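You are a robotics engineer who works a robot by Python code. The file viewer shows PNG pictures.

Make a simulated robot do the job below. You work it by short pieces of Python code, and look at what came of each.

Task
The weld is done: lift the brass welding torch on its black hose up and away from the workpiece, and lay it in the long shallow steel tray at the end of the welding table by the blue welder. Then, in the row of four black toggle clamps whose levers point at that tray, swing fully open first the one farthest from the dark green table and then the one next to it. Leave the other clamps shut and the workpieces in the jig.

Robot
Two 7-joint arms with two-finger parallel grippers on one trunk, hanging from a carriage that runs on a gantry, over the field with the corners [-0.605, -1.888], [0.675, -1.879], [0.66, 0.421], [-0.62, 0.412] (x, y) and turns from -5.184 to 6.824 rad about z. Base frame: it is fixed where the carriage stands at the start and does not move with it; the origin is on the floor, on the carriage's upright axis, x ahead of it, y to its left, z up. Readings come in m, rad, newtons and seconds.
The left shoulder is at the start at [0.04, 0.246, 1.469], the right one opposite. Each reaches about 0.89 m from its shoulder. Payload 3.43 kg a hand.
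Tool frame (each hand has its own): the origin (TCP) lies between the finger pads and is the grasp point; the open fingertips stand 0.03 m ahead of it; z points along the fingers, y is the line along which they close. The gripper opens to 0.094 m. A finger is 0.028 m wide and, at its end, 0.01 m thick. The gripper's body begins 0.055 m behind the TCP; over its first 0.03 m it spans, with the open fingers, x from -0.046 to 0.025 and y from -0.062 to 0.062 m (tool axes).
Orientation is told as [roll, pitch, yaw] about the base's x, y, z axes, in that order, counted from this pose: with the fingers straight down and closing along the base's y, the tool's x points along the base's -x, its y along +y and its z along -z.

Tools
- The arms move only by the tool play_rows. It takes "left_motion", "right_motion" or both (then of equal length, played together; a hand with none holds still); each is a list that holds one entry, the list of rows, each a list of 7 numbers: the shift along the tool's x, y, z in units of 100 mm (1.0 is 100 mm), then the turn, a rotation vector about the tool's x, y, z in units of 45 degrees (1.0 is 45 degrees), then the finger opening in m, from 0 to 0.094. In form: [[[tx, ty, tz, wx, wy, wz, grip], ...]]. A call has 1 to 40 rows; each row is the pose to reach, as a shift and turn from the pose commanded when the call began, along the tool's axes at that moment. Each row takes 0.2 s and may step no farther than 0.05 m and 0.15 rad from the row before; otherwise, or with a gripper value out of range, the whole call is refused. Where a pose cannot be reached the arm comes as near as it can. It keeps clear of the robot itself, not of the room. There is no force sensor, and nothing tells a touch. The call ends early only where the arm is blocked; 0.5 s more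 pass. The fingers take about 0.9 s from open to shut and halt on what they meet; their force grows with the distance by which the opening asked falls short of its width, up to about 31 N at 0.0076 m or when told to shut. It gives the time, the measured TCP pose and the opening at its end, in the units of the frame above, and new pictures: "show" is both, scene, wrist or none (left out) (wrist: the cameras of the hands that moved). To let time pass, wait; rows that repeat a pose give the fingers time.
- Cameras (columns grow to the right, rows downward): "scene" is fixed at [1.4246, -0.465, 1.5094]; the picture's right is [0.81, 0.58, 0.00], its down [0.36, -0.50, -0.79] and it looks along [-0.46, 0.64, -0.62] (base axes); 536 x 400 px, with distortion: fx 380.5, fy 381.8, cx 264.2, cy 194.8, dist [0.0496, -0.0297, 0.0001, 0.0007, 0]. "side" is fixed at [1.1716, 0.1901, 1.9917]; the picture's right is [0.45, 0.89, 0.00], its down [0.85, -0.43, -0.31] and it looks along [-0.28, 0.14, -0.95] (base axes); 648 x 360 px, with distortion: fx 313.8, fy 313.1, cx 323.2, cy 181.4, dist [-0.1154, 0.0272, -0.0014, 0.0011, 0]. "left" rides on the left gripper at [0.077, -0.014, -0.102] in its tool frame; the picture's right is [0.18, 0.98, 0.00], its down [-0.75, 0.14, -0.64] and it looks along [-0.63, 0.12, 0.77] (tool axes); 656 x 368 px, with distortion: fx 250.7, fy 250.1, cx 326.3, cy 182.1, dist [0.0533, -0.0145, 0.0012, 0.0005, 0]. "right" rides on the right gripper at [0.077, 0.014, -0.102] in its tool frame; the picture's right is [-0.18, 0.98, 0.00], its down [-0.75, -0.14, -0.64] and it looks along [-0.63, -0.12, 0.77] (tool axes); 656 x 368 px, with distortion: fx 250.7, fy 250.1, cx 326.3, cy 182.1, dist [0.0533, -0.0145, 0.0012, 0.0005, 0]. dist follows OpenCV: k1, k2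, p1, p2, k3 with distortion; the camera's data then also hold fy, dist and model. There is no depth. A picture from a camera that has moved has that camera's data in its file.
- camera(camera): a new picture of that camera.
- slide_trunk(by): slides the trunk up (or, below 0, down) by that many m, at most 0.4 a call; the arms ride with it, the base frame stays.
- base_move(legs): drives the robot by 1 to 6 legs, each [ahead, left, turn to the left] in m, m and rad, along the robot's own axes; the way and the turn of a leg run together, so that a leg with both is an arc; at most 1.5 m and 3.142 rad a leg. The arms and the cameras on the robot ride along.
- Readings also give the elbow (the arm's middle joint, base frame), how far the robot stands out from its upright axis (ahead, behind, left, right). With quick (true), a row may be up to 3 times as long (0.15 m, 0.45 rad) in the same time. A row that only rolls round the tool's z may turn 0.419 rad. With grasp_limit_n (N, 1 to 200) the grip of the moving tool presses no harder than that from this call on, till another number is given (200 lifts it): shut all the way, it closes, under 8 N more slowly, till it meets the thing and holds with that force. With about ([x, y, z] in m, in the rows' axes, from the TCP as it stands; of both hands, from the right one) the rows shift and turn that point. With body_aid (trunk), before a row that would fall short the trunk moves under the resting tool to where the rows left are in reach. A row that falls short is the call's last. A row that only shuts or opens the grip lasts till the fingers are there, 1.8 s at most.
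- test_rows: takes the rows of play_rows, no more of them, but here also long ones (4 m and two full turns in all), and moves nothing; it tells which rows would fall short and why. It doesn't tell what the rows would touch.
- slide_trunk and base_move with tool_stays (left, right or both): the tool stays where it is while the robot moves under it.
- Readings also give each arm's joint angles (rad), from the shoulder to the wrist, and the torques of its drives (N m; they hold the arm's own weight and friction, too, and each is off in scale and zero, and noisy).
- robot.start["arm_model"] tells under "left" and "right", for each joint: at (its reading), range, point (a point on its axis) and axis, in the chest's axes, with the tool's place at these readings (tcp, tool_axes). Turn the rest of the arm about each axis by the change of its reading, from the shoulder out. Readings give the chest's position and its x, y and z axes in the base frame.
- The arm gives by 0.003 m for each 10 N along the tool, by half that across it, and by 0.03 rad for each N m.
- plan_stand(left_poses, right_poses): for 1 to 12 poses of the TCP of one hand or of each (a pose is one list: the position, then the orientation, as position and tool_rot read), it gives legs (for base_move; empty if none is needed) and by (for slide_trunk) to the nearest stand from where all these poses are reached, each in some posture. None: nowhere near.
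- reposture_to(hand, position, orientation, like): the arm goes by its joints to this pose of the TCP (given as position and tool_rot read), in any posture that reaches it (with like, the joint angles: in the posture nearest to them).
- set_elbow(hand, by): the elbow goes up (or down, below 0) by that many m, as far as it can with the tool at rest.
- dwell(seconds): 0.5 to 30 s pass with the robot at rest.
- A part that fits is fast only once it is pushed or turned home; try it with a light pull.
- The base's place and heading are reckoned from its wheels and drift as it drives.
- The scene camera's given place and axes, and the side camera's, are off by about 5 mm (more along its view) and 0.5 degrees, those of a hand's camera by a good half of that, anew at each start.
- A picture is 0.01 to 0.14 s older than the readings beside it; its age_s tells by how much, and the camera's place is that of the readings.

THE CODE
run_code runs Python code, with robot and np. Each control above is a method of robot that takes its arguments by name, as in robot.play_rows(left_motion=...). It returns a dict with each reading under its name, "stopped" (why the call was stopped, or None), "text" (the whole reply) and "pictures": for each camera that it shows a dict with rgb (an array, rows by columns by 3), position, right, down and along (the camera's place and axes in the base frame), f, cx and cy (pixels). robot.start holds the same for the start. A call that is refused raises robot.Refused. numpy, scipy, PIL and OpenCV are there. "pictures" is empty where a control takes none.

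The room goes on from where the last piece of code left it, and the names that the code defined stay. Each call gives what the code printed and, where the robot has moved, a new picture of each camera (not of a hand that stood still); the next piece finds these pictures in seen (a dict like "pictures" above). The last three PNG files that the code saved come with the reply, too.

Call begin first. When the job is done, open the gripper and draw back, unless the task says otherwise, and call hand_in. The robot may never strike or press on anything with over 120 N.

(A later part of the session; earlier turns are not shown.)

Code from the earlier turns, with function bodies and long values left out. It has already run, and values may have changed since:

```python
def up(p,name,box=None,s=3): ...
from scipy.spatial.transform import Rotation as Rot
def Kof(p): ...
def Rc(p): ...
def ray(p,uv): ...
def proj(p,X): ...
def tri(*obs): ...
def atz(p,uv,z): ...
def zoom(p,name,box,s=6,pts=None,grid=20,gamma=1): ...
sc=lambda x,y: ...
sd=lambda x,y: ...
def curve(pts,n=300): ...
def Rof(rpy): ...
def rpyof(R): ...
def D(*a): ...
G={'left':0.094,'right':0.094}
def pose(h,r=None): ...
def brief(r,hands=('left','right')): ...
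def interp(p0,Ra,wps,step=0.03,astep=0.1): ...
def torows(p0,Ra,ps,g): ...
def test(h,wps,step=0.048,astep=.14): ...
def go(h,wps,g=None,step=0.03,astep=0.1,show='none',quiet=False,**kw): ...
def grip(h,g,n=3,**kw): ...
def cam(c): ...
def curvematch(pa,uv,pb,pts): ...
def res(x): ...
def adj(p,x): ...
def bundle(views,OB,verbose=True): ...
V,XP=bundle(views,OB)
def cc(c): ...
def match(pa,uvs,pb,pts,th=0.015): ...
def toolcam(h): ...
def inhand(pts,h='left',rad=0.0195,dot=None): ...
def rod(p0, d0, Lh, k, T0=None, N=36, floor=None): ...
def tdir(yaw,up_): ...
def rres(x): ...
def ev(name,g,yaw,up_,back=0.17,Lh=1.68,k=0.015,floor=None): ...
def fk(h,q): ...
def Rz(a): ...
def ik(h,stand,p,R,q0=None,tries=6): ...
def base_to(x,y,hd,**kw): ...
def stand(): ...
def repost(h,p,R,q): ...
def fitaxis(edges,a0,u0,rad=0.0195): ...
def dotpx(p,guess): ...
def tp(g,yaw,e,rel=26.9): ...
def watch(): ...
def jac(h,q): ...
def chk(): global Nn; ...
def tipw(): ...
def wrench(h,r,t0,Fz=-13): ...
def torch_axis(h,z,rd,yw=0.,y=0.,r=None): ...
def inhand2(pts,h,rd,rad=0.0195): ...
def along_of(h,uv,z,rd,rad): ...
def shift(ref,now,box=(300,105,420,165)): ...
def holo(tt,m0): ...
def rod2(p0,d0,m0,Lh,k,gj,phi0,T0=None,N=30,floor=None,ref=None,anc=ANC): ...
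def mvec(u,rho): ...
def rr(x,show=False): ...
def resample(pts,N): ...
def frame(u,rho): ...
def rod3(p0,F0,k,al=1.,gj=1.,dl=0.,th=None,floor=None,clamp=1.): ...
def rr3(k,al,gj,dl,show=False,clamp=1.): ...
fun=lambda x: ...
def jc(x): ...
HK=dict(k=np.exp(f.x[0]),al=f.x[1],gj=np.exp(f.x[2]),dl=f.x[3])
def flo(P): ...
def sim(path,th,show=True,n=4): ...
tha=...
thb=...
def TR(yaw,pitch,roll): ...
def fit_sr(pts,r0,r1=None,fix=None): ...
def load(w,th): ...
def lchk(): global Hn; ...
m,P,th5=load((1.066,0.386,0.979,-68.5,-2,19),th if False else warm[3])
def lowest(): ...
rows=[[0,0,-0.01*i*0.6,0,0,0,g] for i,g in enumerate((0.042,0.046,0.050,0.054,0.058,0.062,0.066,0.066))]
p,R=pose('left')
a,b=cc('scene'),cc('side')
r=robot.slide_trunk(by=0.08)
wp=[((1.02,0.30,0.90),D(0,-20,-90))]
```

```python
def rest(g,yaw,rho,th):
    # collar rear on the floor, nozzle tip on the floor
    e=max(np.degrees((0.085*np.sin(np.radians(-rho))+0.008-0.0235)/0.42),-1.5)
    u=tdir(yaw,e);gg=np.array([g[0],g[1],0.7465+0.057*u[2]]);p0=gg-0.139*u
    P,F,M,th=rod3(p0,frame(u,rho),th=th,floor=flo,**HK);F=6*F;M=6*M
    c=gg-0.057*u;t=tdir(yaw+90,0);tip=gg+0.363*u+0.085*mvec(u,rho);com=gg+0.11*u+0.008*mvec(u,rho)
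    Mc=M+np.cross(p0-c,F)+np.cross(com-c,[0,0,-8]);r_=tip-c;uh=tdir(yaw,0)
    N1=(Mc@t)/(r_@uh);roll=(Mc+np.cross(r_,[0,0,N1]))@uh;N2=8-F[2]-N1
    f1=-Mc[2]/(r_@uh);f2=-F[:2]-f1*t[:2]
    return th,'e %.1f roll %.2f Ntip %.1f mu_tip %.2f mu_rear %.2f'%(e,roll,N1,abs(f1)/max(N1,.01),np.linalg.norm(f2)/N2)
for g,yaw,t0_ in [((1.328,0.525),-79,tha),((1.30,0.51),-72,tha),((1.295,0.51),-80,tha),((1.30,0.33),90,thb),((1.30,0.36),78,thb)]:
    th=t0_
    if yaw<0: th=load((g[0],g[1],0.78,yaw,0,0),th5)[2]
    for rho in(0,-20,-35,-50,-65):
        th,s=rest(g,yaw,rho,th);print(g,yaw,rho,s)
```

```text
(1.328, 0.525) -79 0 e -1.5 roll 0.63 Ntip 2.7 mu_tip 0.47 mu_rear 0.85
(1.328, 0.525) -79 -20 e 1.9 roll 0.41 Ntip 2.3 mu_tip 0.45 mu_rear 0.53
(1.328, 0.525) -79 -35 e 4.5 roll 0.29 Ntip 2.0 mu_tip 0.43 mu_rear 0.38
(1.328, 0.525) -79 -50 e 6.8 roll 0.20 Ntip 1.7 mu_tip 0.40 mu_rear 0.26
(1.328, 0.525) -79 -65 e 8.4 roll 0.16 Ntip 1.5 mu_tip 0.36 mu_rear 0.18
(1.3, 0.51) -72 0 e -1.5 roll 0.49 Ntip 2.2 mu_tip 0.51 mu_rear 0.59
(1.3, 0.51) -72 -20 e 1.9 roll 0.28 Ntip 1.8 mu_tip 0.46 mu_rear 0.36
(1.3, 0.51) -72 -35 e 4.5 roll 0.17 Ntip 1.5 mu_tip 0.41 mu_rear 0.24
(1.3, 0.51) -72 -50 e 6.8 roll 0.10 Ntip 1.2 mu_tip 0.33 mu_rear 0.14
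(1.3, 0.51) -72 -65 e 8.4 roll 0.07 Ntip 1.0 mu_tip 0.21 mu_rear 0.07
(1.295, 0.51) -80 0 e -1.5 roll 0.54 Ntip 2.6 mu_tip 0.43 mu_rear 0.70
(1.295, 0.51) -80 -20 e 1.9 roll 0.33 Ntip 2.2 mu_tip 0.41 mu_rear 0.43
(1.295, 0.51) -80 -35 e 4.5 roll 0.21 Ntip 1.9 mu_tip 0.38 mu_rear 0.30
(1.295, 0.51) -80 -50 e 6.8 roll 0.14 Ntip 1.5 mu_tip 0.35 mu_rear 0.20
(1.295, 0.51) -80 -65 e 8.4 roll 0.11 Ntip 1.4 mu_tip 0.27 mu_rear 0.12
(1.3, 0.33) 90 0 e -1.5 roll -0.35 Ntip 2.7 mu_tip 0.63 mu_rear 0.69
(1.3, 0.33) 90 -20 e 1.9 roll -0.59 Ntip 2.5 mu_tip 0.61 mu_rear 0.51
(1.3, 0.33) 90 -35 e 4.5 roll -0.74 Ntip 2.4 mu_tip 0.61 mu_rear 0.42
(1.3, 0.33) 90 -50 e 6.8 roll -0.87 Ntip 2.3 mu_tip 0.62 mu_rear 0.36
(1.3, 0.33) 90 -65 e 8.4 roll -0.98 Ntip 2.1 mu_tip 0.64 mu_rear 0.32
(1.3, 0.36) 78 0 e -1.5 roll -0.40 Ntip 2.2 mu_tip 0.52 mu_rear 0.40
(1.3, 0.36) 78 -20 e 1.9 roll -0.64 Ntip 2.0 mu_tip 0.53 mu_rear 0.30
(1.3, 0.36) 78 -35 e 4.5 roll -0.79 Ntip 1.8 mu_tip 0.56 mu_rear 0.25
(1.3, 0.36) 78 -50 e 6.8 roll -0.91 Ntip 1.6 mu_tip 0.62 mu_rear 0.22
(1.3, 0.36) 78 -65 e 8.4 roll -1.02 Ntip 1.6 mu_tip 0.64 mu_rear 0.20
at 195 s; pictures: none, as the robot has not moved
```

```python
r=go('left',[((1.17,0.25,1.0),D(0,0,-30))],g=0.094,step=.04,astep=.12)
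r=robot.base_move(legs=[[float(x) for x in (Rz(-0.379).T@np.array([0.57-0.654,-0.30,0]))[:2]]+[0.],[0.,0.,0.379]]);brief(r)
wp=[((1.0,0.02,0.92),D(0,-15,45)),((0.96,0.05,0.81),D(0,-40,90))]
t=test('left',wp)
if 'every row' in t['text']:
    r=go('left',wp);C1=cc('left');up(np.ascontiguousarray(C1['rgb'][::-1,::-1]),'a.png',(150,130,500,368),4)
```

```text
!! 0.06193310907745551 t: 196.0
left_position: [1.1707, 0.3119, 1.0019]
left_tool_rot: [0.113, -0.02, -0.751]
left_opening: 0.0939
left_joint angles: [0.031, 0.079, 0.583, 2.042, -0.003, -2.009, -0.953]
left_joint torques: [6.81, 8.69, -0.55, 8.26, 0.01, 0.13, -0.09]
left_elbow: [0.833, 0.2378, 1.0286]
left hand out of reach, approached as far as the arm can: row 3 (row 3: joint 6 at its end (1 is at the shoulder); short by 0.004 m and 0.017 rad)
right_position: [0.8233, -0.5776, 1.0945]
right_tool_rot: [0.001, 0.262, -1.96]
right_opening: 0.0942
right_joint angles: [-0.337, 2.218, -0.3, 1.963, -0.55, 0.543, -2.503]
right_joint torques: [15.2, 9.85, 8.5, -3.3, 0.17, 0.6, 0.0]
right_elbow: [0.5877, -0.5379, 1.5418]
left joints allow a turn about the tool's z of: [2.094, -0.175]
trunk travel left (down, up): [-0.519, 0.262]
robot x, y, heading: [0.6544, -0.0027, -0.379]
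stands out: [0.43, 0.094, 0.545, 0.597]
chest position: [0.6541, -0.0035, 1.3661]
chest axes: [[0.9299, -0.3678, 0.0002], [0.3678, 0.9299, -0.0002], [-0.0001, 0.0002, 1.0]]
t 196.0 stopped None base [0.6544, -0.0027, -0.379] chest [0.6541, -0.0035, 1.3661]
  left [1.1707, 0.3119, 1.0019] [  6.5  -1.1 -43. ] op 0.0939 
    q [0.031, 0.079, 0.583, 2.042, -0.003, -2.009, -0.953] tq [6.81, 8.69, -0.55, 8.26, 0.01, 0.13, -0.09] elb [0.833, 0.2378, 1.0286]
t 199.4 stopped None base [0.574, -0.3064, 0.004] chest [0.5718, -0.3058, 1.3654]
  left [0.9336, 0.1781, 1.0021] [  6.5  -1.2 -21.2] op 0.0939 
    q [0.033, 0.077, 0.585, 2.042, -0.005, -2.009, -0.953] tq [6.3, 9.86, -1.07, 8.25, 0.01, 0.07, -0.01] elb [0.6509, -0.0181, 1.0277]
  right [0.9403, -0.776, 1.0942] [  0.1  15.1 -90.7] op 0.0942 
    q [-0.337, 2.218, -0.3, 1.963, -0.55, 0.543, -2.503] tq [15.26, 9.7, 8.28, -3.22, 0.25, 0.52, -0.02] elb [0.7073, -0.8282, 1.5409]
left hand would fall short: row 2, 3, 4, 5, 6, 7, 8, 9, 10, 11, 12, 13, 14, 15, 16 (row 2: the arm would meet the robot's body; short by 0.013 m and 0.087 rad; another posture of the arm reaches the last pose; with body_aid the robot looks for a place from which the rows are in reach)
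at 199 s; pictures: scene, right, left, side
```

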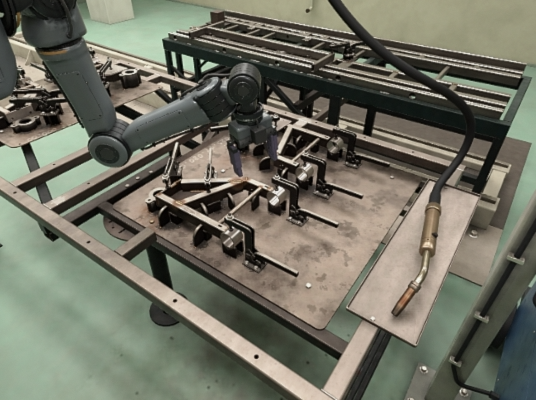

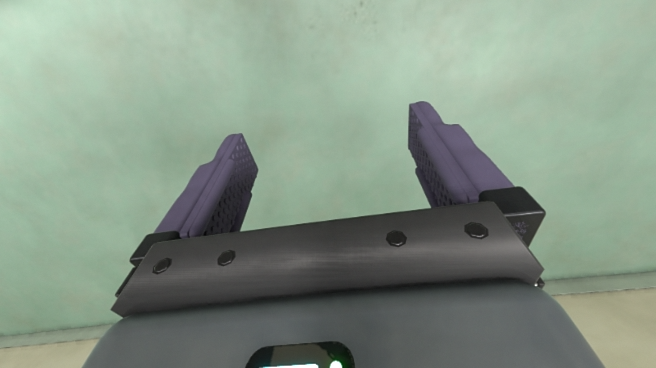

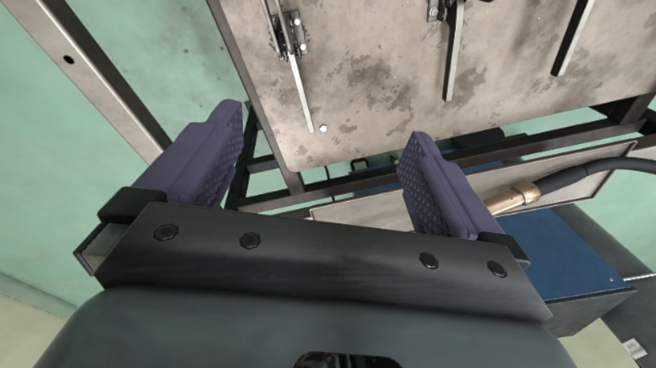

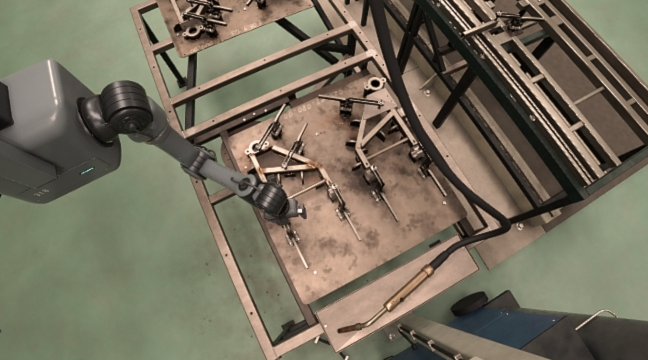

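```python
def seq(h,st,poses,q0s):
    best=None
    for q0 in q0s:
        out=[];q=q0
        for g in poses:
            q,e,m,el,wr=ik(h,st,*g,q0=q,tries=1);out.append((q,e,min(m,q[1]+0.25),el))
        sc_=min(o[2] for o in out)-10*max(o[1] for o in out)
        if best is None or sc_>best[0]: best=(sc_,out)
    return best
def swing(y,flip):
    return [(np.array([x,y,z]),D(0,-pt,180) if flip else D(0,pt,0)) for x,z,pt in[(1.075,0.70,35),(1.04,0.77,10),(0.97,0.80,-15)]]
res_=[]
for h,q0s,sts in [('right',[[0.5,0.8,-1.5,1.3,0,0,-2.3],[0.5,0.8,-1.5,1.3,0,0,0.8],[0.1,0.2,0,1.5,0,-1.5,0],[0.1,0.2,0,1.5,0,-1.5,2]],[(0.66,y,hd,z) for y in(-0.25,-0.1,0.05) for hd in(45,90) for z in(1.3,)]),
                  ('left',[[0.1,0.2,0,1.5,0,-1.5,0],[0.1,0.4,0,1.5,0,-1.5,2.3],[0.5,1.0,1.2,1.3,0,0,2.3],[0.5,1.0,1.2,1.3,0,0,-0.8]],[(0.66,y,hd,z) for y in(-0.45,-0.3,-0.15) for hd in(0,-30) for z in(1.35,)])]:
    for s in sts:
        for flip in(0,1):
            sc_,out=seq(h,(s[0],s[1],np.radians(s[2]),s[3]),swing(0.156,flip),q0s);print(h,s,flip,round(sc_,2),out[0][0].round(1),out[-1][0].round(1),out[0][3].round(2))
```

```text
right (0.66, -0.25, 45, 1.3) 0 -64.36 [ 0.9 -0.2  0.4  0.2 -0.  -1.3  0.8] [ 0.5 -0.2 -0.8  1.  -0.1 -1.5  1.7] [ 1.   -0.15  1.1 ]
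right (0.66, -0.25, 45, 1.3) 1 -64.35 [ 0.9 -0.2  0.4  0.2 -0.  -1.3 -2.3] [ 0.6 -0.2 -0.8  1.  -0.6 -1.5 -1. ] [ 1.   -0.16  1.1 ]
right (0.66, -0.25, 90, 1.3) 0 0.25 [ 1.   0.9 -2.1  1.  -0.3  0.7 -2.7] [ 1.4  0.7 -2.1  1.7 -1.2 -0.4 -2.1] [ 1.16 -0.02  1.17]
right (0.66, -0.25, 90, 1.3) 1 0.25 [ 0.8  0.9 -1.5  0.9 -0.8  0.6 -0. ] [ 1.3  0.7 -2.   1.7 -1.2 -0.4  1. ] [ 1.15 -0.05  1.13]
right (0.66, -0.1, 45, 1.3) 0 0.08 [ 0.6 -0.1  0.4  0.4 -0.7 -1.5  1.3] [ 0.2  0.2 -1.   1.7  0.3 -1.7  1.4] [ 1.01 -0.07  1.04]
right (0.66, -0.1, 45, 1.3) 1 0.06 [ 1.1  0.  -2.4  0.5 -0.7  1.   0.1] [ 1.3  0.  -2.1  1.5 -1.2 -0.4  0.8] [ 1.06 -0.04  1.12]
right (0.66, -0.1, 90, 1.3) 0 0.04 [ 0.1 -0.1  1.   1.4  0.6 -1.9  0. ] [-0.4  0.6 -0.4  2.1  0.7 -1.7  1.5] [ 0.89 -0.01  0.96]
right (0.66, -0.1, 90, 1.3) 1 0.18 [ 0.2  1.2 -1.   1.4 -0.7  0.4 -0.1] [ 1.2  0.9 -2.1  2.1 -1.2 -0.7  1.3] [ 1.21 -0.02  1.15]
right (0.66, 0.05, 45, 1.3) 0 0.08 [ 0.2 -0.1  0.2  1.2  0.6 -1.9  0. ] [ 0.   0.6 -1.   2.1  0.4 -1.7  1.4] [ 0.9  -0.01  0.97]
right (0.66, 0.05, 45, 1.3) 1 0.22 [ 1.   0.6 -1.8  1.1 -1.   0.4 -0.3] [ 1.4  0.3 -2.2  2.  -1.2 -0.6  1. ] [ 1.15 -0.04  1.13]
right (0.66, 0.05, 90, 1.3) 0 0.09 [-0.8  0.9  0.1  1.5 -1.   0.1  2.6] [-0.7  0.9 -0.7  2.3  1.  -1.4  1.7] [ 1.17 -0.03  1.13]
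right (0.66, 0.05, 90, 1.3) 1 -0.03 [-0.1  1.4 -1.2  1.6 -0.2  0.4 -0. ] [ 0.9  0.9 -2.1  2.3 -1.3 -1.1  1.5] [1.23 0.09 1.21]
left (0.66, -0.45, 0, 1.35) 0 -65.37 [ 0.7  0.5  0.1  0.2  0.  -1.4 -0.5] [-0.5  1.2 -0.   1.4 -0.7 -0.2  1.2] [ 0.91 -0.05  1.13]
left (0.66, -0.45, 0, 1.35) 1 -65.39 [ 0.7  0.5  0.1  0.2  0.  -1.4  2.7] [ 0.4  0.   1.2  1.4  0.8 -1.4  1.1] [ 0.91 -0.05  1.13]
left (0.66, -0.45, -30, 1.35) 0 -32.42 [ 0.1  0.7  0.9  0.2  0.  -1.3 -0.6] [-0.8  0.3  1.3  1.3 -1.2 -0.5  0.5] [ 0.98 -0.07  1.12]
left (0.66, -0.45, -30, 1.35) 1 -32.44 [ 0.1  0.7  0.9  0.2  0.  -1.3  2.5] [ 0.2  0.3  2.   1.4  0.7 -1.5  0.9] [ 0.98 -0.07  1.12]
left (0.66, -0.3, 0, 1.35) 0 -17.02 [ 0.7  0.3  0.1  0.2  0.  -1.5 -0.3] [-0.1 -0.2  1.   1.8 -1.  -1.3 -0.1] [0.93 0.04 1.12]
left (0.66, -0.3, 0, 1.35) 1 -17.25 [ 0.7  0.3  0.1  0.2  0.  -1.5  2.8] [ 0.2 -0.4  1.   1.8  0.7 -1.4  1.4] [0.93 0.04 1.12]
left (0.66, -0.3, -30, 1.35) 0 0.05 [ 0.   0.5  0.9  0.6 -0.8 -1.6  0.3] [ 0.4 -0.2  1.9  1.9  0.6 -1.5 -2. ] [0.94 0.04 1.07]
left (0.66, -0.3, -30, 1.35) 1 0.18 [ 0.1  0.6  0.7  0.4 -1.  -1.4 -2.7] [-0.9  0.1  1.   1.8 -1.  -0.6 -2.4] [0.97 0.05 1.09]
left (0.66, -0.15, 0, 1.35) 0 0.28 [ 0.5  0.1  0.1  0.5 -0.2 -1.6  0.1] [-0.4  0.6 -0.1  2.  -0.8 -1.   1.2] [0.9  0.13 1.08]
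left (0.66, -0.15, 0, 1.35) 1 -0.25 [ 0.6  0.   0.   0.3  0.4 -1.5  2.7] [-0.4 -0.3  0.4  2.   0.1 -1.3  2.6] [0.92 0.11 1.09]
left (0.66, -0.15, -30, 1.35) 0 -0.1 [-0.   0.2  0.5  1.1  0.5 -1.8 -0.6] [ 0.9 -0.3  2.3  2.1  0.8 -1.2 -2.6] [0.87 0.09 1.02]
left (0.66, -0.15, -30, 1.35) 1 0.07 [0.9 0.3 2.3 0.8 1.3 0.2 0.9] [ 1.  -0.1  2.4  2.1  0.9 -1.2  0.2] [1.07 0.03 1.12]
at 199 s; pictures: none, as the robot has not moved
```

```python
wp=[((0.95,0.30,0.93),D(0,-15,-55)),((0.93,0.265,0.83),D(0,-35,-85))]
t=test('left',wp)
if 'every row' in t['text']:
    r=go('left',wp);C1=cc('left');zoom(C1,'a.png',(180,0,520,230),4,gamma=.6,grid=10)
    r=go('left',[((1.03,0.255,0.775),D(0,-35,-100))]);C2=cc('left');zoom(C2,'b.png',(130,0,470,230),4,gamma=.6,grid=10)
```

```text
every row is in reach
t 202.7 stopped None base [0.574, -0.3064, 0.004] chest [0.5718, -0.3057, 1.3654]
  left [0.9289, 0.2655, 0.8298] [ -0.3 -35.1 -84.8] op 0.0939 
    q [0.473, 0.298, 1.302, 0.892, -0.37, -1.901, -2.281] tq [9.05, 16.3, -2.94, 7.71, -0.29, -0.35, -0.12] elb [0.7629, 0.069, 1.0898]
!! 0.052456553451404014 t: 204.0
left_position: [0.9852, 0.2582, 0.8021]
left_tool_rot: [0.006, -0.607, -1.628]
left_opening: 0.0939
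left_joint angles: [0.672, 0.569, 0.993, 0.199, -0.068, -1.55, -2.548]
left_joint torques: [11.68, 16.42, -1.5, 7.19, -0.3, -0.37, 0.02]
left_elbow: [0.7906, 0.1454, 1.1646]
left hand out of reach, approached as far as the arm can: row 3 (row 3: the arm is stretched; short by 0.024 m and 0.052 rad)
right_position: [0.9408, -0.7756, 1.0941]
right_tool_rot: [0.002, 0.264, -1.581]
right_opening: 0.0942
right_joint angles: [-0.337, 2.217, -0.3, 1.963, -0.55, 0.541, -2.505]
right_joint torques: [14.55, 10.12, 8.7, -3.34, 0.14, 0.54, 0.02]
right_elbow: [0.7073, -0.8282, 1.5409]
left joints allow a turn about the tool's z of: [0.524, -5.76]
trunk travel left (down, up): [-0.519, 0.262]
robot x, y, heading: [0.574, -0.3064, 0.004]
stands out: [0.481, 0.094, 0.737, 0.597]
chest position: [0.5718, -0.3045, 1.3667]
chest axes: [[1.0, 0.0033, 0.0001], [-0.0033, 1.0, 0.0], [-0.0001, 0.0, 1.0]]
t 204.0 stopped None base [0.574, -0.3064, 0.004] chest [0.5718, -0.3045, 1.3667]
  left [0.9852, 0.2582, 0.8021] [  0.3 -34.8 -93.3] op 0.0939 
    q [0.672, 0.569, 0.993, 0.199, -0.068, -1.55, -2.548] tq [11.68, 16.42, -1.5, 7.19, -0.3, -0.37, 0.02] elb [0.7906, 0.1454, 1.1646]
at 204 s; pictures: scene, left, side, a.png, b.png
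```

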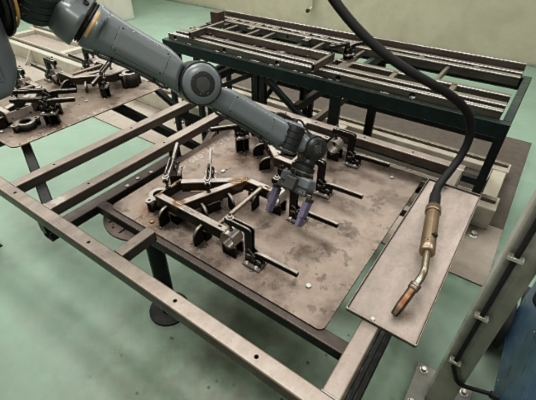

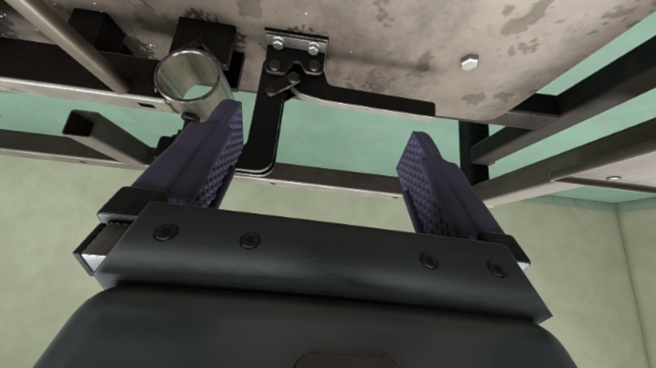

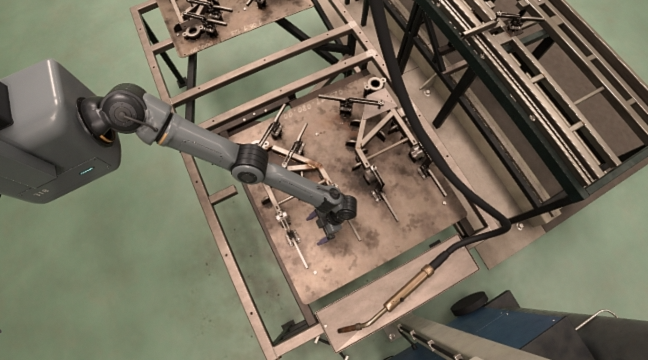

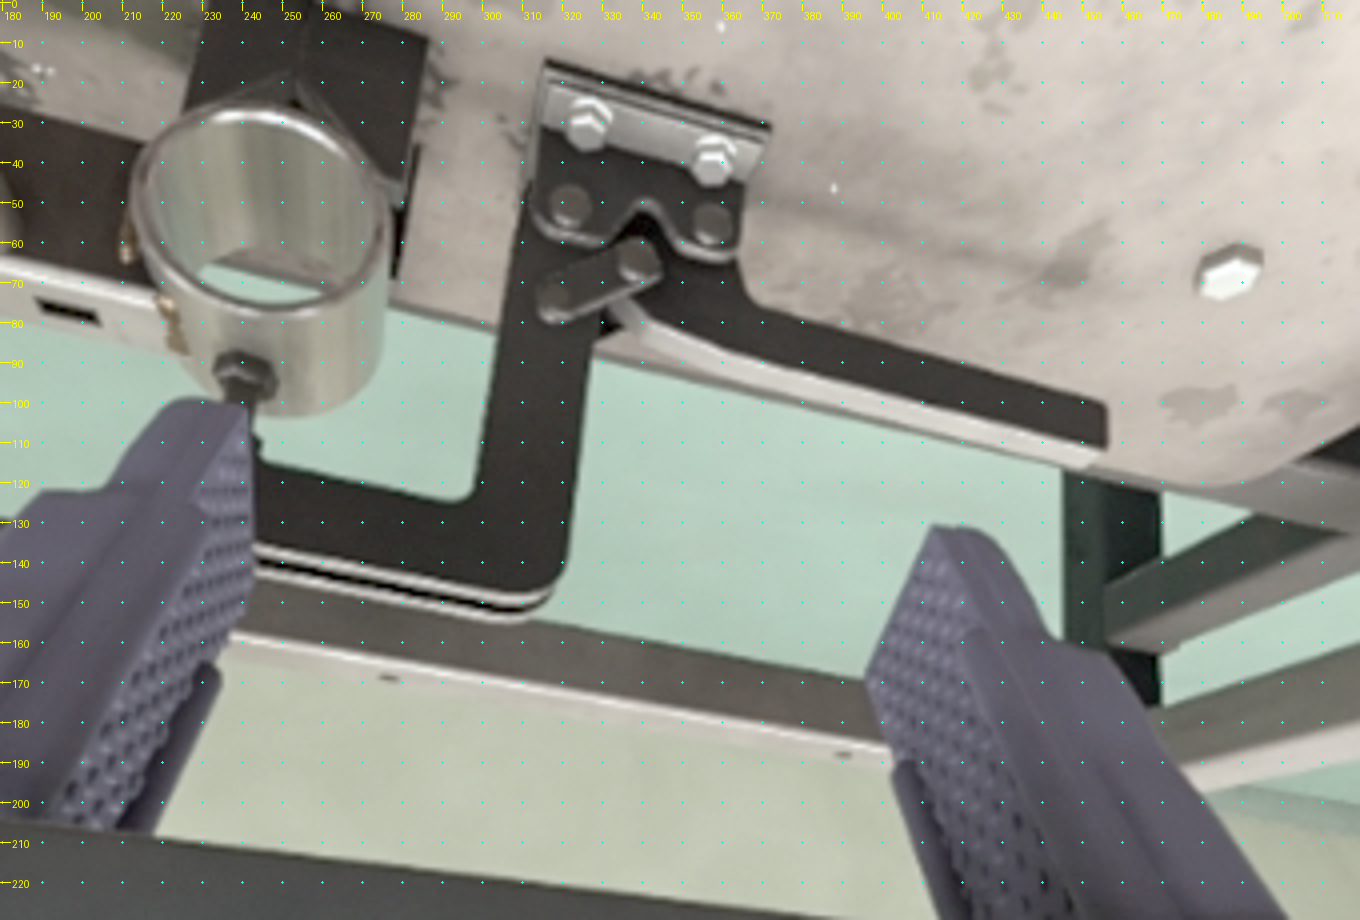

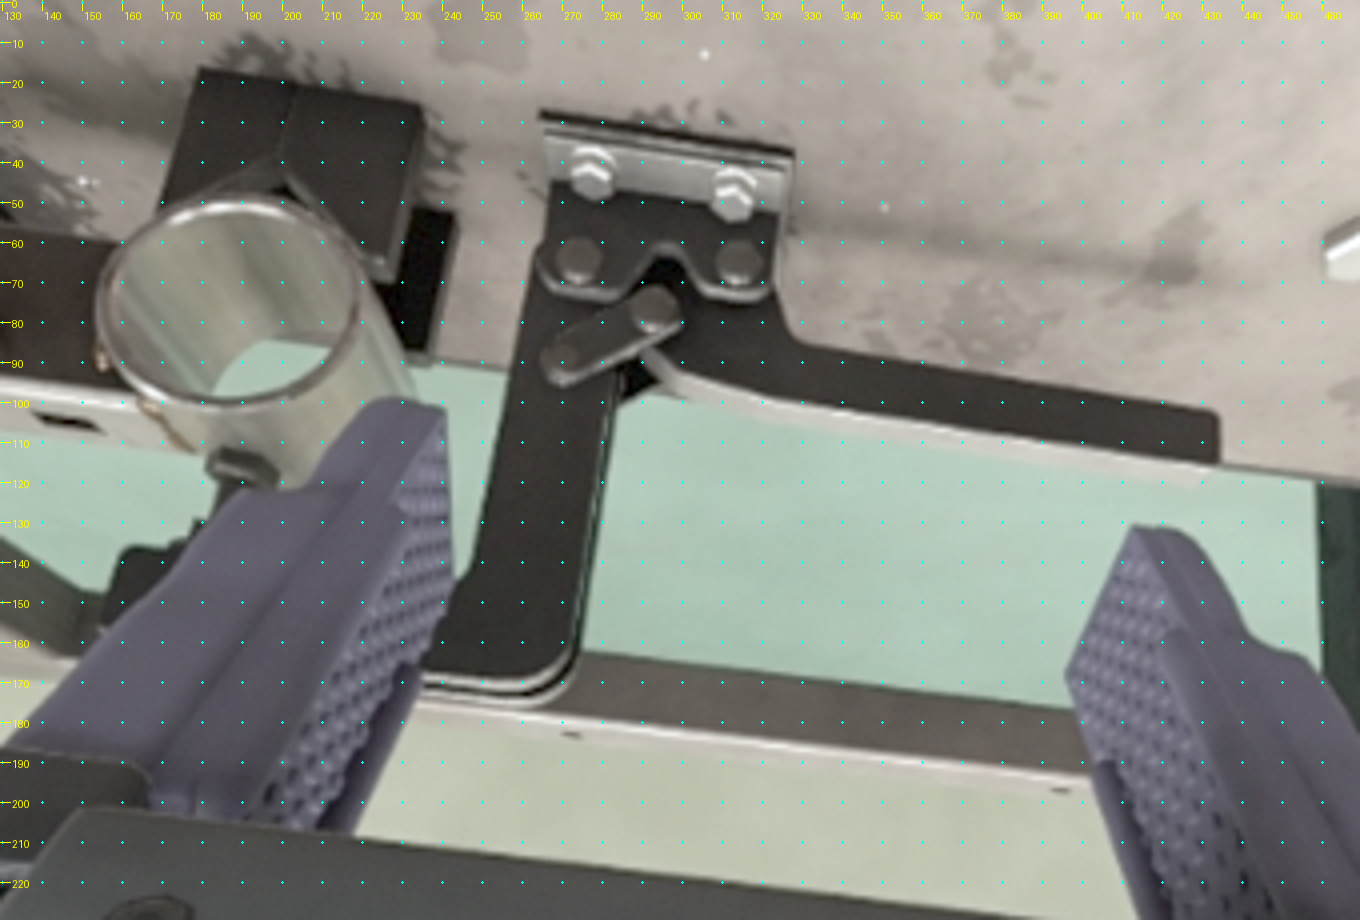

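```python
F2={'A':((321.7,50.5),(274,64)),'B':((357.5,55),(314.3,64.5)),'C':((339.3,64.7),(293,76.7)),'D':((318.3,74.7),(269.3,88.7)),'tip low':((456,100),(434,102)),'tip top':((456,112),(434,115.5)),'tip far':((452,116.5),(428.5,120.7)),'bolt':((487,69),(469.5,63)),'speck':((387.8,46.5),(350.5,51)),'speck2':((359.7,6.3),(305.7,13)),'hole1':((276.7,168.7),(272.3,183)),'hole2':((390.3,188),(394.7,197))}
CP={}
for k,(u,v) in F2.items(): CP[k]=tri((C1,u),(C2,v));print(k,CP[k])
print(XP['bolt1'],XP['hole1'],XP['hole2'])
def aty(p,uv,y): o,d=ray(p,uv);return o+d*(y-o[1])/d[1]
for yy in(0.165,0.17):
  print(yy)
  for k in 'ABCD': print(k,aty(C1,F2[k][0],yy),aty(C2,F2[k][1],yy))
  for k in ['tip low','tip top']: print(k,aty(C1,F2[k][0],yy-.005),aty(C2,F2[k][1],yy-.005))
  for k,uv in [('root low',(330,85)),('root top',(322,99.5)),('arm corner',(270,164)),('arm rear',(283,100))]: print(k,aty(C2,uv,yy-.005))
```

```text
A (array([0.9309, 0.1669, 0.6701]), [0.0001, 0.0001])
B (array([0.9691, 0.1676, 0.664 ]), [0.0, 0.0])
C (array([0.9507, 0.1678, 0.6816]), [0.0002, 0.0002])
D (array([0.9307, 0.1665, 0.6979]), [0.0007, 0.0007])
tip low (array([1.0923, 0.1629, 0.6834]), [0.0002, 0.0002])
tip top (array([1.0926, 0.1621, 0.6983]), [0.0003, 0.0003])
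tip far (array([1.0866, 0.163 , 0.7057]), [0.0005, 0.0005])
bolt (array([1.1189, 0.1795, 0.647 ]), [0.0002, 0.0002])
speck (array([1.0035, 0.1659, 0.6404]), [0.0001, 0.0001])
speck2 (array([0.9573, 0.1988, 0.6397]), [0.0, 0.0])
hole1 (array([ 0.9067, -0.1057,  0.7206]), [0.0001, 0.0001])
hole2 (array([ 1.1507, -0.1017,  0.7203]), [0.0003, 0.0003])
[1.1202 0.1769 0.6427] [ 0.9032 -0.1141  0.7197] [ 1.1528 -0.1126  0.7192]
0.165
A [0.9312 0.165  0.6684] [0.9305 0.165  0.6685]
B [0.9699 0.165  0.6616] [0.969  0.165  0.6619]
C [0.9513 0.165  0.6795] [0.9502 0.165  0.6793]
D [0.931  0.165  0.6976] [0.9301 0.165  0.6961]
tip low [1.0947 0.16   0.6812] [1.0938 0.16   0.6811]
tip top [1.0944 0.16   0.697 ] [1.0937 0.16   0.6965]
root low [0.9868 0.16   0.6785]
root top [0.9806 0.16   0.696 ]
arm corner [0.9413 0.16   0.7686]
arm rear [0.9435 0.16   0.7027]
0.17
A [0.9306 0.17   0.6731] [0.9316 0.17   0.6725]
B [0.9684 0.17   0.6663] [0.9692 0.17   0.666 ]
C [0.9502 0.17   0.6838] [0.9509 0.17   0.683 ]
D [0.9304 0.17   0.7016] [0.9313 0.17   0.6995]
tip low [1.0904 0.165  0.6854] [1.0911 0.165  0.6848]
tip top [1.0901 0.165  0.7008] [1.091  0.165  0.6998]
root low [0.9866 0.165  0.6822]
root top [0.9806 0.165  0.6993]
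arm corner [0.9422 0.165  0.7702]
arm rear [0.9443 0.165  0.7059]
at 204 s; pictures: none, as the robot has not moved
```

```python
r=go('left',[((0.98,0.26,0.92),D(0,-15,-60)),((1.05,0.05,0.92),D(0,10,0))],step=.03,astep=.12)
r=base_to(0.655,-0.11,0)
r=robot.slide_trunk(by=-0.07);brief(r)
ob=(np.array([0.98,-0.05,0.95]),D(0,-52,90))
for q0 in([0.1,0.4,0,1.8,0,-1,0],[0.5,1,-1.2,1.5,0,0,0],[0.3,0.5,-.5,1.8,-0.8,-1,-1.5],[0.3,0.5,-.5,1.8,-0.8,-1,1.5]):
    q,e,m,el,wr=ik('right',stand(),*ob,q0=q0,tries=1);print(q.round(2),round(e,2),round(m,2),el.round(2))
```

```text
!! 0.05020846542167968 t: 207.6
left_position: [1.0347, 0.0978, 0.9186]
left_tool_rot: [-0.047, 0.088, -0.239]
left_opening: 0.0939
left_joint angles: [0.216, 0.15, 0.22, 1.578, 0.274, -1.934, -0.756]
left_joint torques: [11.37, 6.47, -0.35, 8.9, -0.01, -0.08, -0.07]
left_elbow: [0.71, 0.0014, 1.0451]
left hand out of reach, approached as far as the arm can: row 14 (row 14: the arm would meet the robot's body; short by 0.006 m and 0.035 rad)
right_position: [0.9407, -0.7757, 1.0942]
right_tool_rot: [0.002, 0.264, -1.581]
right_opening: 0.0942
right_joint angles: [-0.335, 2.218, -0.3, 1.963, -0.55, 0.543, -2.503]
right_joint torques: [15.07, 9.83, 8.53, -3.38, 0.18, 0.54, 0.01]
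right_elbow: [0.7073, -0.8282, 1.5409]
left joints allow a turn about the tool's z of: [2.967, 0.0]
trunk travel left (down, up): [-0.519, 0.262]
robot x, y, heading: [0.574, -0.3064, 0.004]
stands out: [0.538, 0.094, 0.466, 0.596]
chest position: [0.5715, -0.3042, 1.3661]
chest axes: [[1.0, 0.0033, 0.0001], [-0.0033, 1.0, 0.0], [-0.0001, 0.0, 1.0]]
t 207.6 stopped None base [0.574, -0.3064, 0.004] chest [0.5715, -0.3042, 1.3661]
  left [1.0347, 0.0978, 0.9186] [ -2.7   5.  -13.7] op 0.0939 
    q [0.216, 0.15, 0.22, 1.578, 0.274, -1.934, -0.756] tq [11.37, 6.47, -0.35, 8.9, -0.01, -0.08, -0.07] elb [0.71, 0.0014, 1.0451]
t 209.6 stopped None base [0.6541, -0.1103, -0.002] chest [0.6521, -0.1099, 1.3665]
  left [1.1168, 0.291, 0.917] [ -2.8   4.9 -14. ] op 0.0939 
    q [0.216, 0.15, 0.22, 1.578, 0.274, -1.934, -0.757] tq [10.99, 7.31, -0.66, 8.78, 0.03, -0.03, -0.06] elb [0.7966, 0.1967, 1.0454]
  right [1.0208, -0.5814, 1.0937] [  0.1  15.1 -90.8] op 0.0942 
    q [-0.335, 2.218, -0.3, 1.963, -0.55, 0.543, -2.503] tq [14.68, 9.61, 8.69, -3.45, 0.19, 0.54, 0.0] elb [0.7848, -0.6298, 1.5418]
t 211.0 stopped None base [0.6543, -0.1098, -0.002] chest [0.6537, -0.1097, 1.2986]
  left [1.1182, 0.2929, 0.8476] [ -2.8   4.9 -14. ] op 0.0939 
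    q [0.218, 0.15, 0.22, 1.573, 0.276, -1.929, -0.759] tq [10.69, 6.43, -0.57, 8.46, 0.05, 0.03, -0.03] elb [0.7946, 0.1966, 0.9797]
  right [1.0214, -0.5805, 1.0241] [  0.1  15.1 -90.8] op 0.0942 
    q [-0.342, 2.217, -0.298, 1.96, -0.546, 0.541, -2.505] tq [14.12, 9.73, 8.86, -3.56, 0.22, 0.44, -0.02] elb [0.7869, -0.6298, 1.4741]
[ 0.77  0.64 -1.29  2.08 -0.75 -0.26  0.94] 0.0 0.43 [ 0.9  -0.53  1.1 ]
[ 0.77  0.64 -1.29  2.08 -0.75 -0.26  0.94] 0.0 0.43 [ 0.9  -0.53  1.1 ]
[ 0.77  0.64 -1.29  2.08 -0.75 -0.26  0.94] 0.0 0.43 [ 0.9  -0.53  1.1 ]
[ 0.77  0.64 -1.29  2.08 -0.75 -0.26  0.94] 0.0 0.43 [ 0.9  -0.53  1.1 ]
at 211 s; pictures: scene, right, left, side
```

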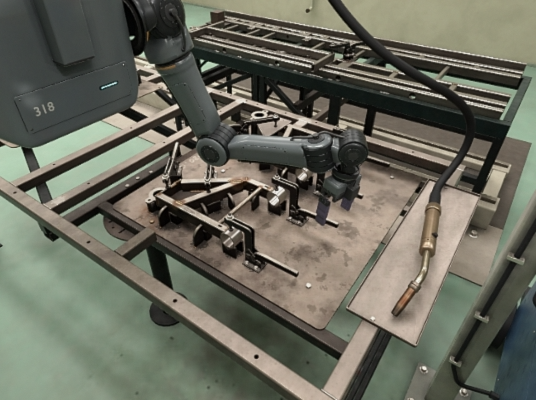

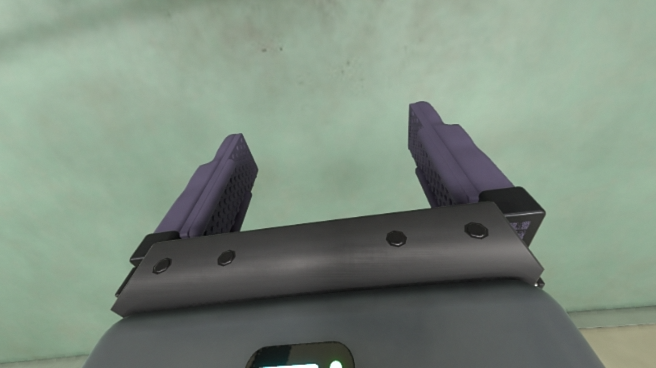

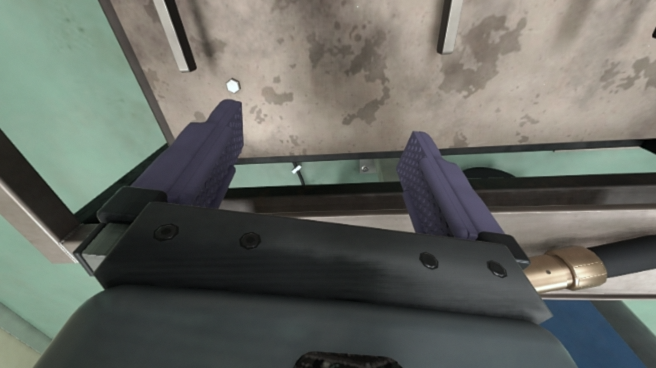

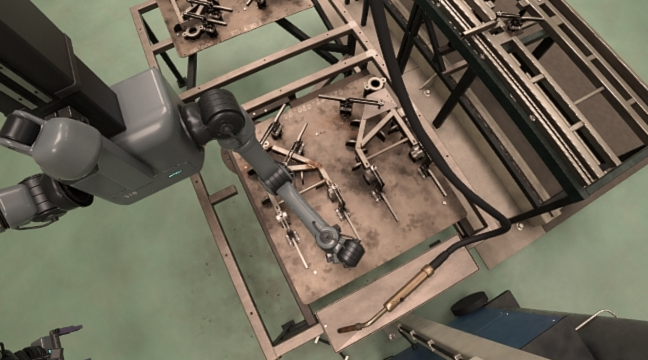

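```python
r=robot.slide_trunk(by=0.04);brief(r,())
ob=(np.array([0.99,-0.14,0.98]),D(0,-52,90))
q,e,m,el,wr=ik('right',stand(),*ob,q0=[0.77,0.64,-1.29,2.08,-0.75,-0.26,0.94],tries=1);print(q,e,m)
r=repost('right',*ob,q)
r=go('right',[((0.99,-0.05,0.80),D(0,-52,90))])
Pg=np.array([1.081,0.157,0.6905]);Ra=D(0,32,0)
wp=[(Pg-0.075*Ra[:,2],Ra)]
t=test('left',wp)
if 'every row' in t['text']: r=go('left',wp,g=0.045)
K1=cc('left');zoom(K1,'a.png',(230,0,430,200),5,gamma=.7,grid=10,pts=[Pg])
def side_view(name='b.png',pts=None):
    p=cc('right');zoom(p,name,(200,0,480,230),5,gamma=.6,grid=10,pts=pts);return p
O1=side_view(pts=[CP[k][0]-[0,0.02,0] for k in 'ABCD']+[Pg])
```

```text
t 212.1 stopped None base [0.6543, -0.1098, -0.002] chest [0.6531, -0.1086, 1.333]
[ 0.7215  0.8946 -1.2134  2.1378 -0.7513 -0.0774  0.8489] 0.001444008671716419 0.375516233972367
t 217.0 stopped None base [0.6543, -0.1098, -0.002] chest [0.6529, -0.1094, 1.3349]
  right [0.9898, -0.1393, 0.9794] [ -0.1 -52.   90.1] op 0.0942 
    q [0.686, 0.888, -1.178, 2.135, -0.766, -0.087, 0.836] tq [15.79, 2.99, 10.92, 3.74, 1.03, 0.91, -0.06] elb [0.8532, -0.5985, 1.1618]
t 218.8 stopped None base [0.6543, -0.1098, -0.002] chest [0.6529, -0.1094, 1.3345]
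  right [0.9893, -0.0515, 0.8011] [ -0.2 -52.   90.2] op 0.0942 
    q [0.536, 0.504, -1.358, 1.564, -0.532, -0.077, 0.461] tq [16.07, -0.11, 8.74, 4.81, 0.6, 1.15, 0.08] elb [0.8574, -0.4897, 1.0715]
left hand would fall short: row 2, 3, 4 (row 2: the arm would meet the robot's body; short by 0.044 m and 0.122 rad; another posture of the arm reaches the last pose; with body_aid the robot looks for a place from which the rows are in reach)
at 219 s; pictures: scene, right, left, side, a.png, b.png
```

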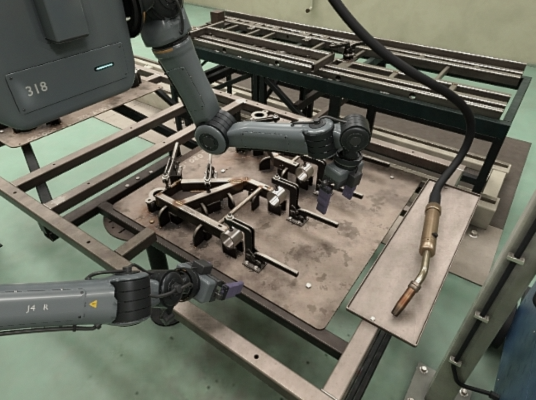

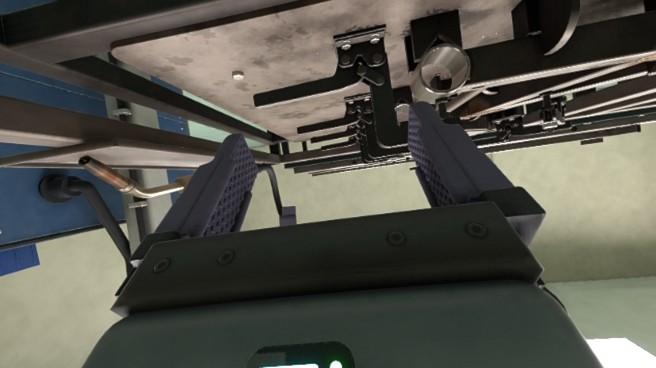

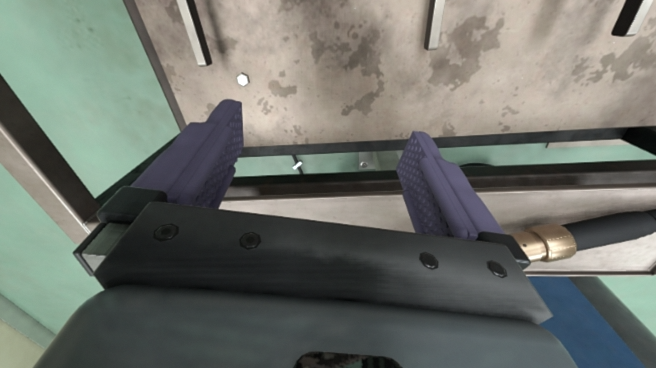

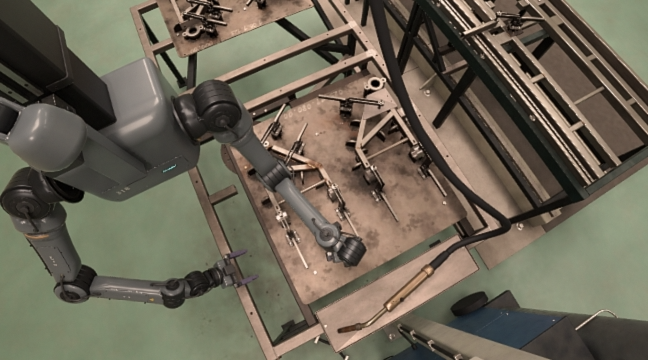

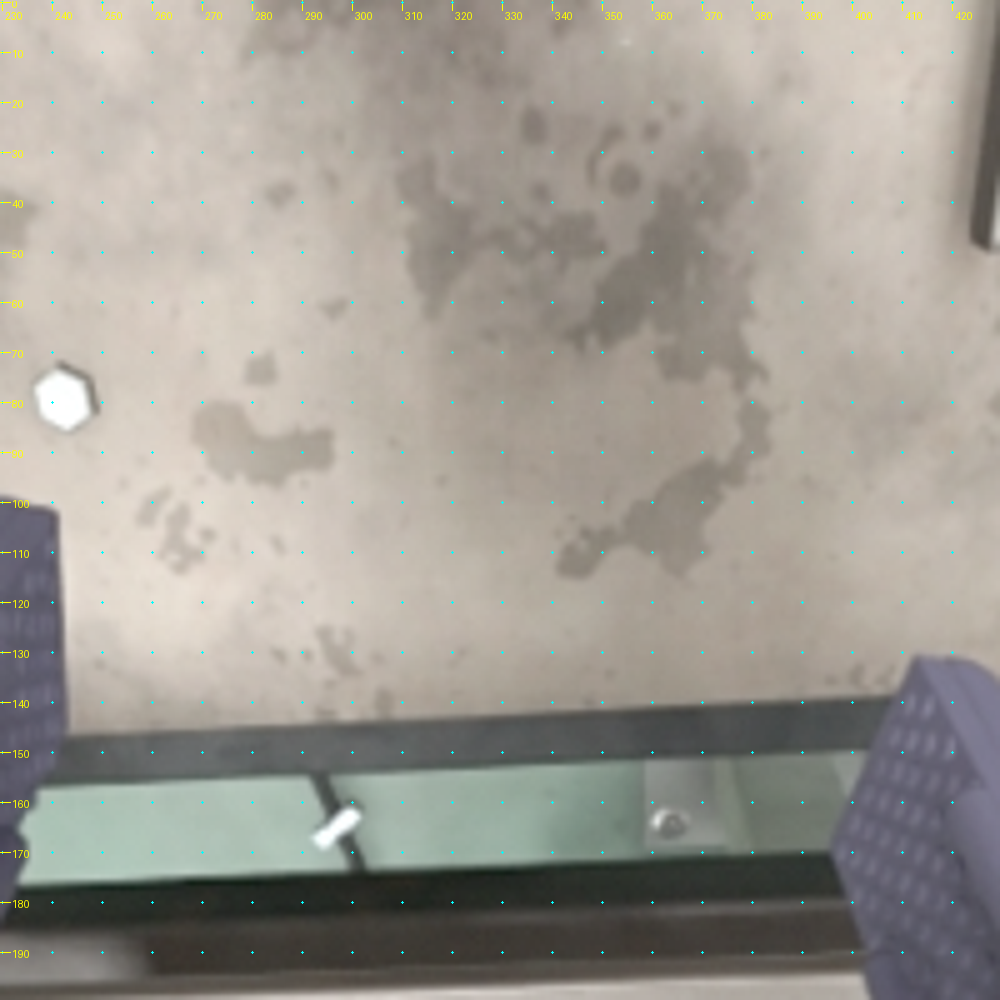

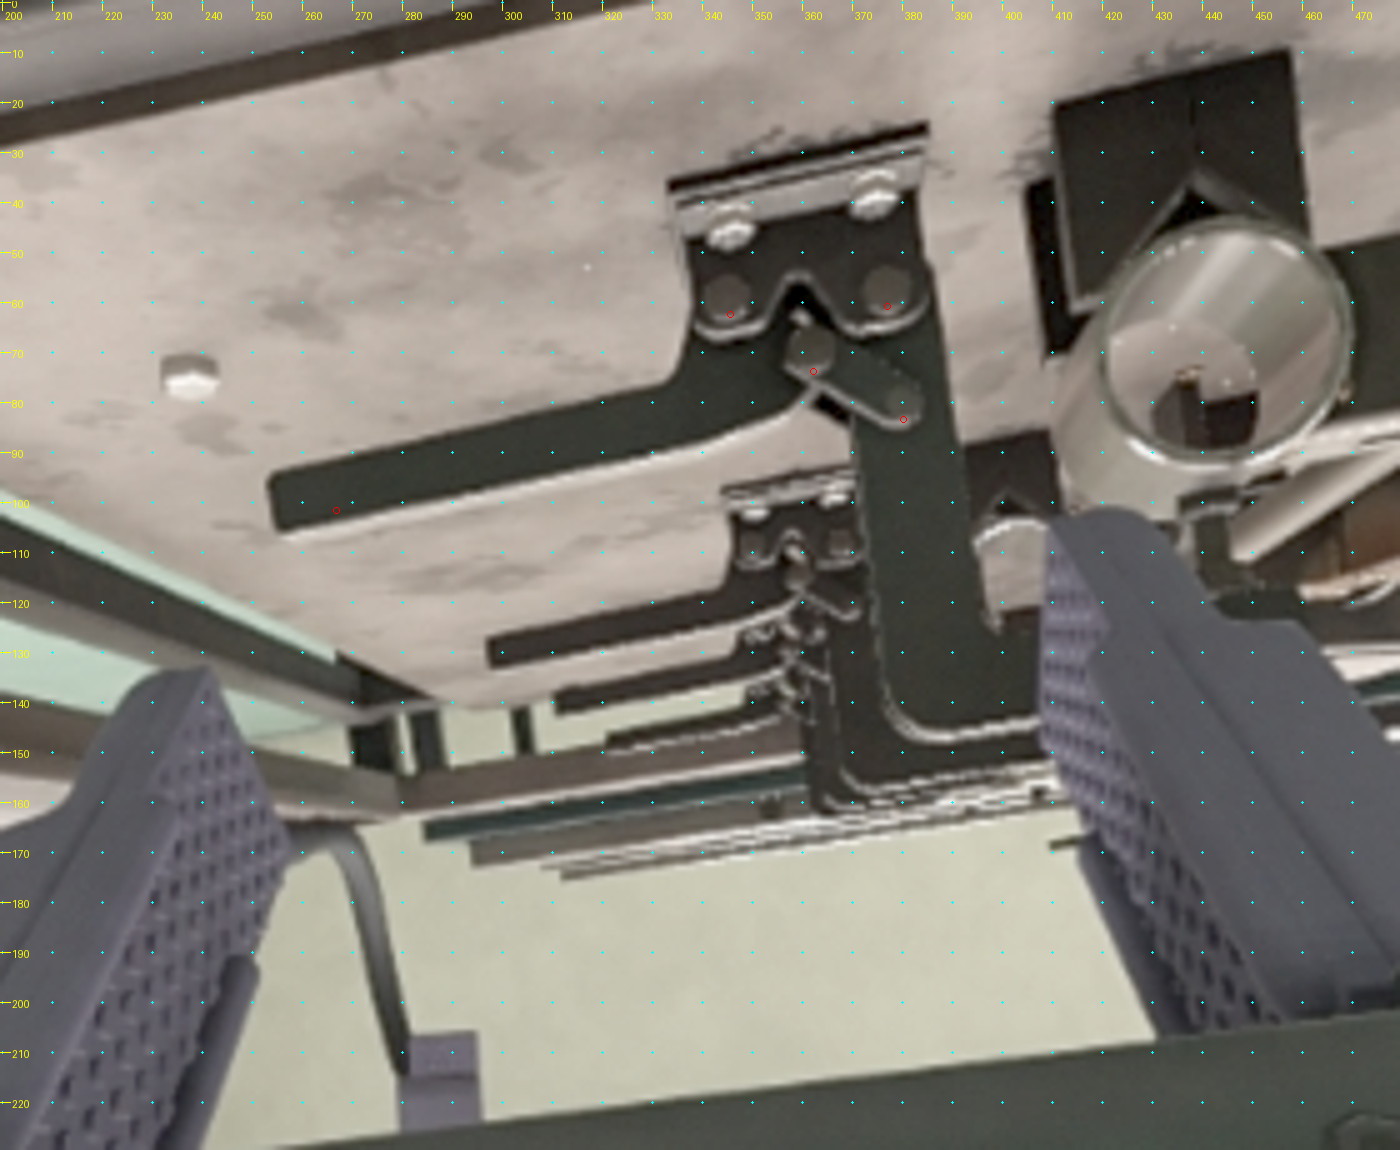

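```python
def lev(Bp,Pg,th,pitch,dz=0.017):
    P=Bp+Rot.from_euler('y',-th,degrees=True).apply(Pg-Bp);R=D(0,pitch,0);return (P-dz*R[:,2],R)
B1p=np.array([0.969,0.157,0.663]);Pg=np.array([1.081,0.157,0.6895])
for p0_,p1_ in[(32,20),(25,15),(20,10)]:
    wp=[((1.10,0.157,0.80),D(0,8,0)),((1.10,0.157,0.75),D(0,p0_-8,0)),lev(B1p,Pg,0,p0_),lev(B1p,Pg,12,p0_-8),lev(B1p,Pg,30,p1_),lev(B1p,Pg,55,p1_)]
    print(p0_,p1_);test('left',wp)
    for g in wp[2:]: print(ik('left',stand(),*g,tries=1)[0].round(2))
```

```text
32 20
left hand would fall short: row 9, 10, 11 (row 9: the arm would meet the robot's body; short by 0.011 m and 0.017 rad; another posture of the arm reaches the last pose; with body_aid the robot looks for a place from which the rows are in reach)
[ 0.58  0.08  0.06  0.46 -0.59 -1.61  0.49]
[ 0.3   0.03 -0.1   1.02  0.49 -1.75 -0.42]
[ 0.14  0.06 -0.09  1.33  0.36 -1.83 -0.3 ]
[-0.    0.08 -0.09  1.57  0.31 -1.93 -0.24]
25 15
left hand would fall short: row 10, 11 (row 10: the arm would meet the robot's body; short by 0.019 m and 0.0 rad; another posture of the arm reaches the last pose; with body_aid the robot looks for a place from which the rows are in reach)
[ 0.5   0.12  0.06  0.61 -0.92 -1.54  0.8 ]
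[ 0.22  0.02  0.17  1.14 -0.64 -1.68  0.48]
[ 0.09  0.05 -0.09  1.41  0.43 -1.77 -0.36]
[-0.05  0.09 -0.1   1.64  0.39 -1.86 -0.29]
20 10
left hand would fall short: row 11 (row 11: the arm would meet the robot's body; short by 0.013 m and 0.0 rad; another posture of the arm reaches the last pose; with body_aid the robot looks for a place from which the rows are in reach)
[ 0.38  0.1   0.09  0.82 -0.9  -1.55  0.76]
[ 0.17  0.04  0.16  1.22 -0.7  -1.61  0.55]
[ 0.04  0.04 -0.09  1.47  0.49 -1.7  -0.41]
[-0.09  0.09 -0.11  1.7   0.47 -1.79 -0.35]
at 219 s; pictures: scene, side
```

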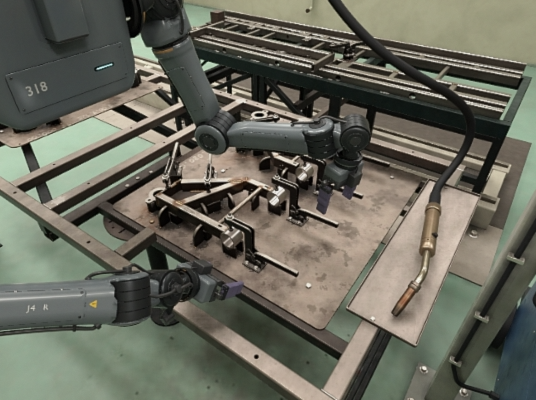

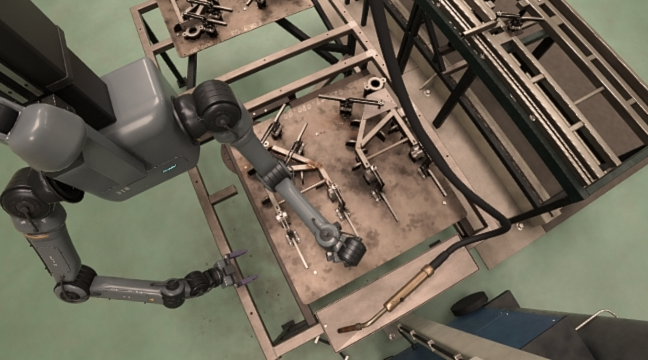

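```python
g0=lev(B1p,Pg,0,28)
r=go('left',[((1.10,0.157,0.80),D(0,8,0)),(g0[0]+[0.005,0,0.04],D(0,24,0))],g=0.045,step=.02,astep=.08)
K1=cc('left');zoom(K1,'a.png',(260,0,400,180),6,gamma=.7,grid=10,pts=[Pg+[0,0,0.008],Pg+[0.011,0,0.008],Pg+[-0.03,0,0.008]])
p,R=pose('left');O1=side_view(pts=[p+R@[x,-0.0225,0.03] for x in(-.014,.014)])
```

```text
t 222.5 stopped None base [0.6542, -0.1098, -0.002] chest [0.6523, -0.109, 1.3346]
  left [1.0947, 0.1576, 0.7449] [-0.2 23.8 -0.1] op 0.0446 
    q [0.382, 0.026, -0.176, 0.93, 0.789, -1.777, -0.674] tq [12.68, -0.46, -1.04, 8.09, 0.27, -0.2, -0.07] elb [0.848, 0.1432, 1.0334]
at 222 s; pictures: scene, left, side, a.png, b.png
```

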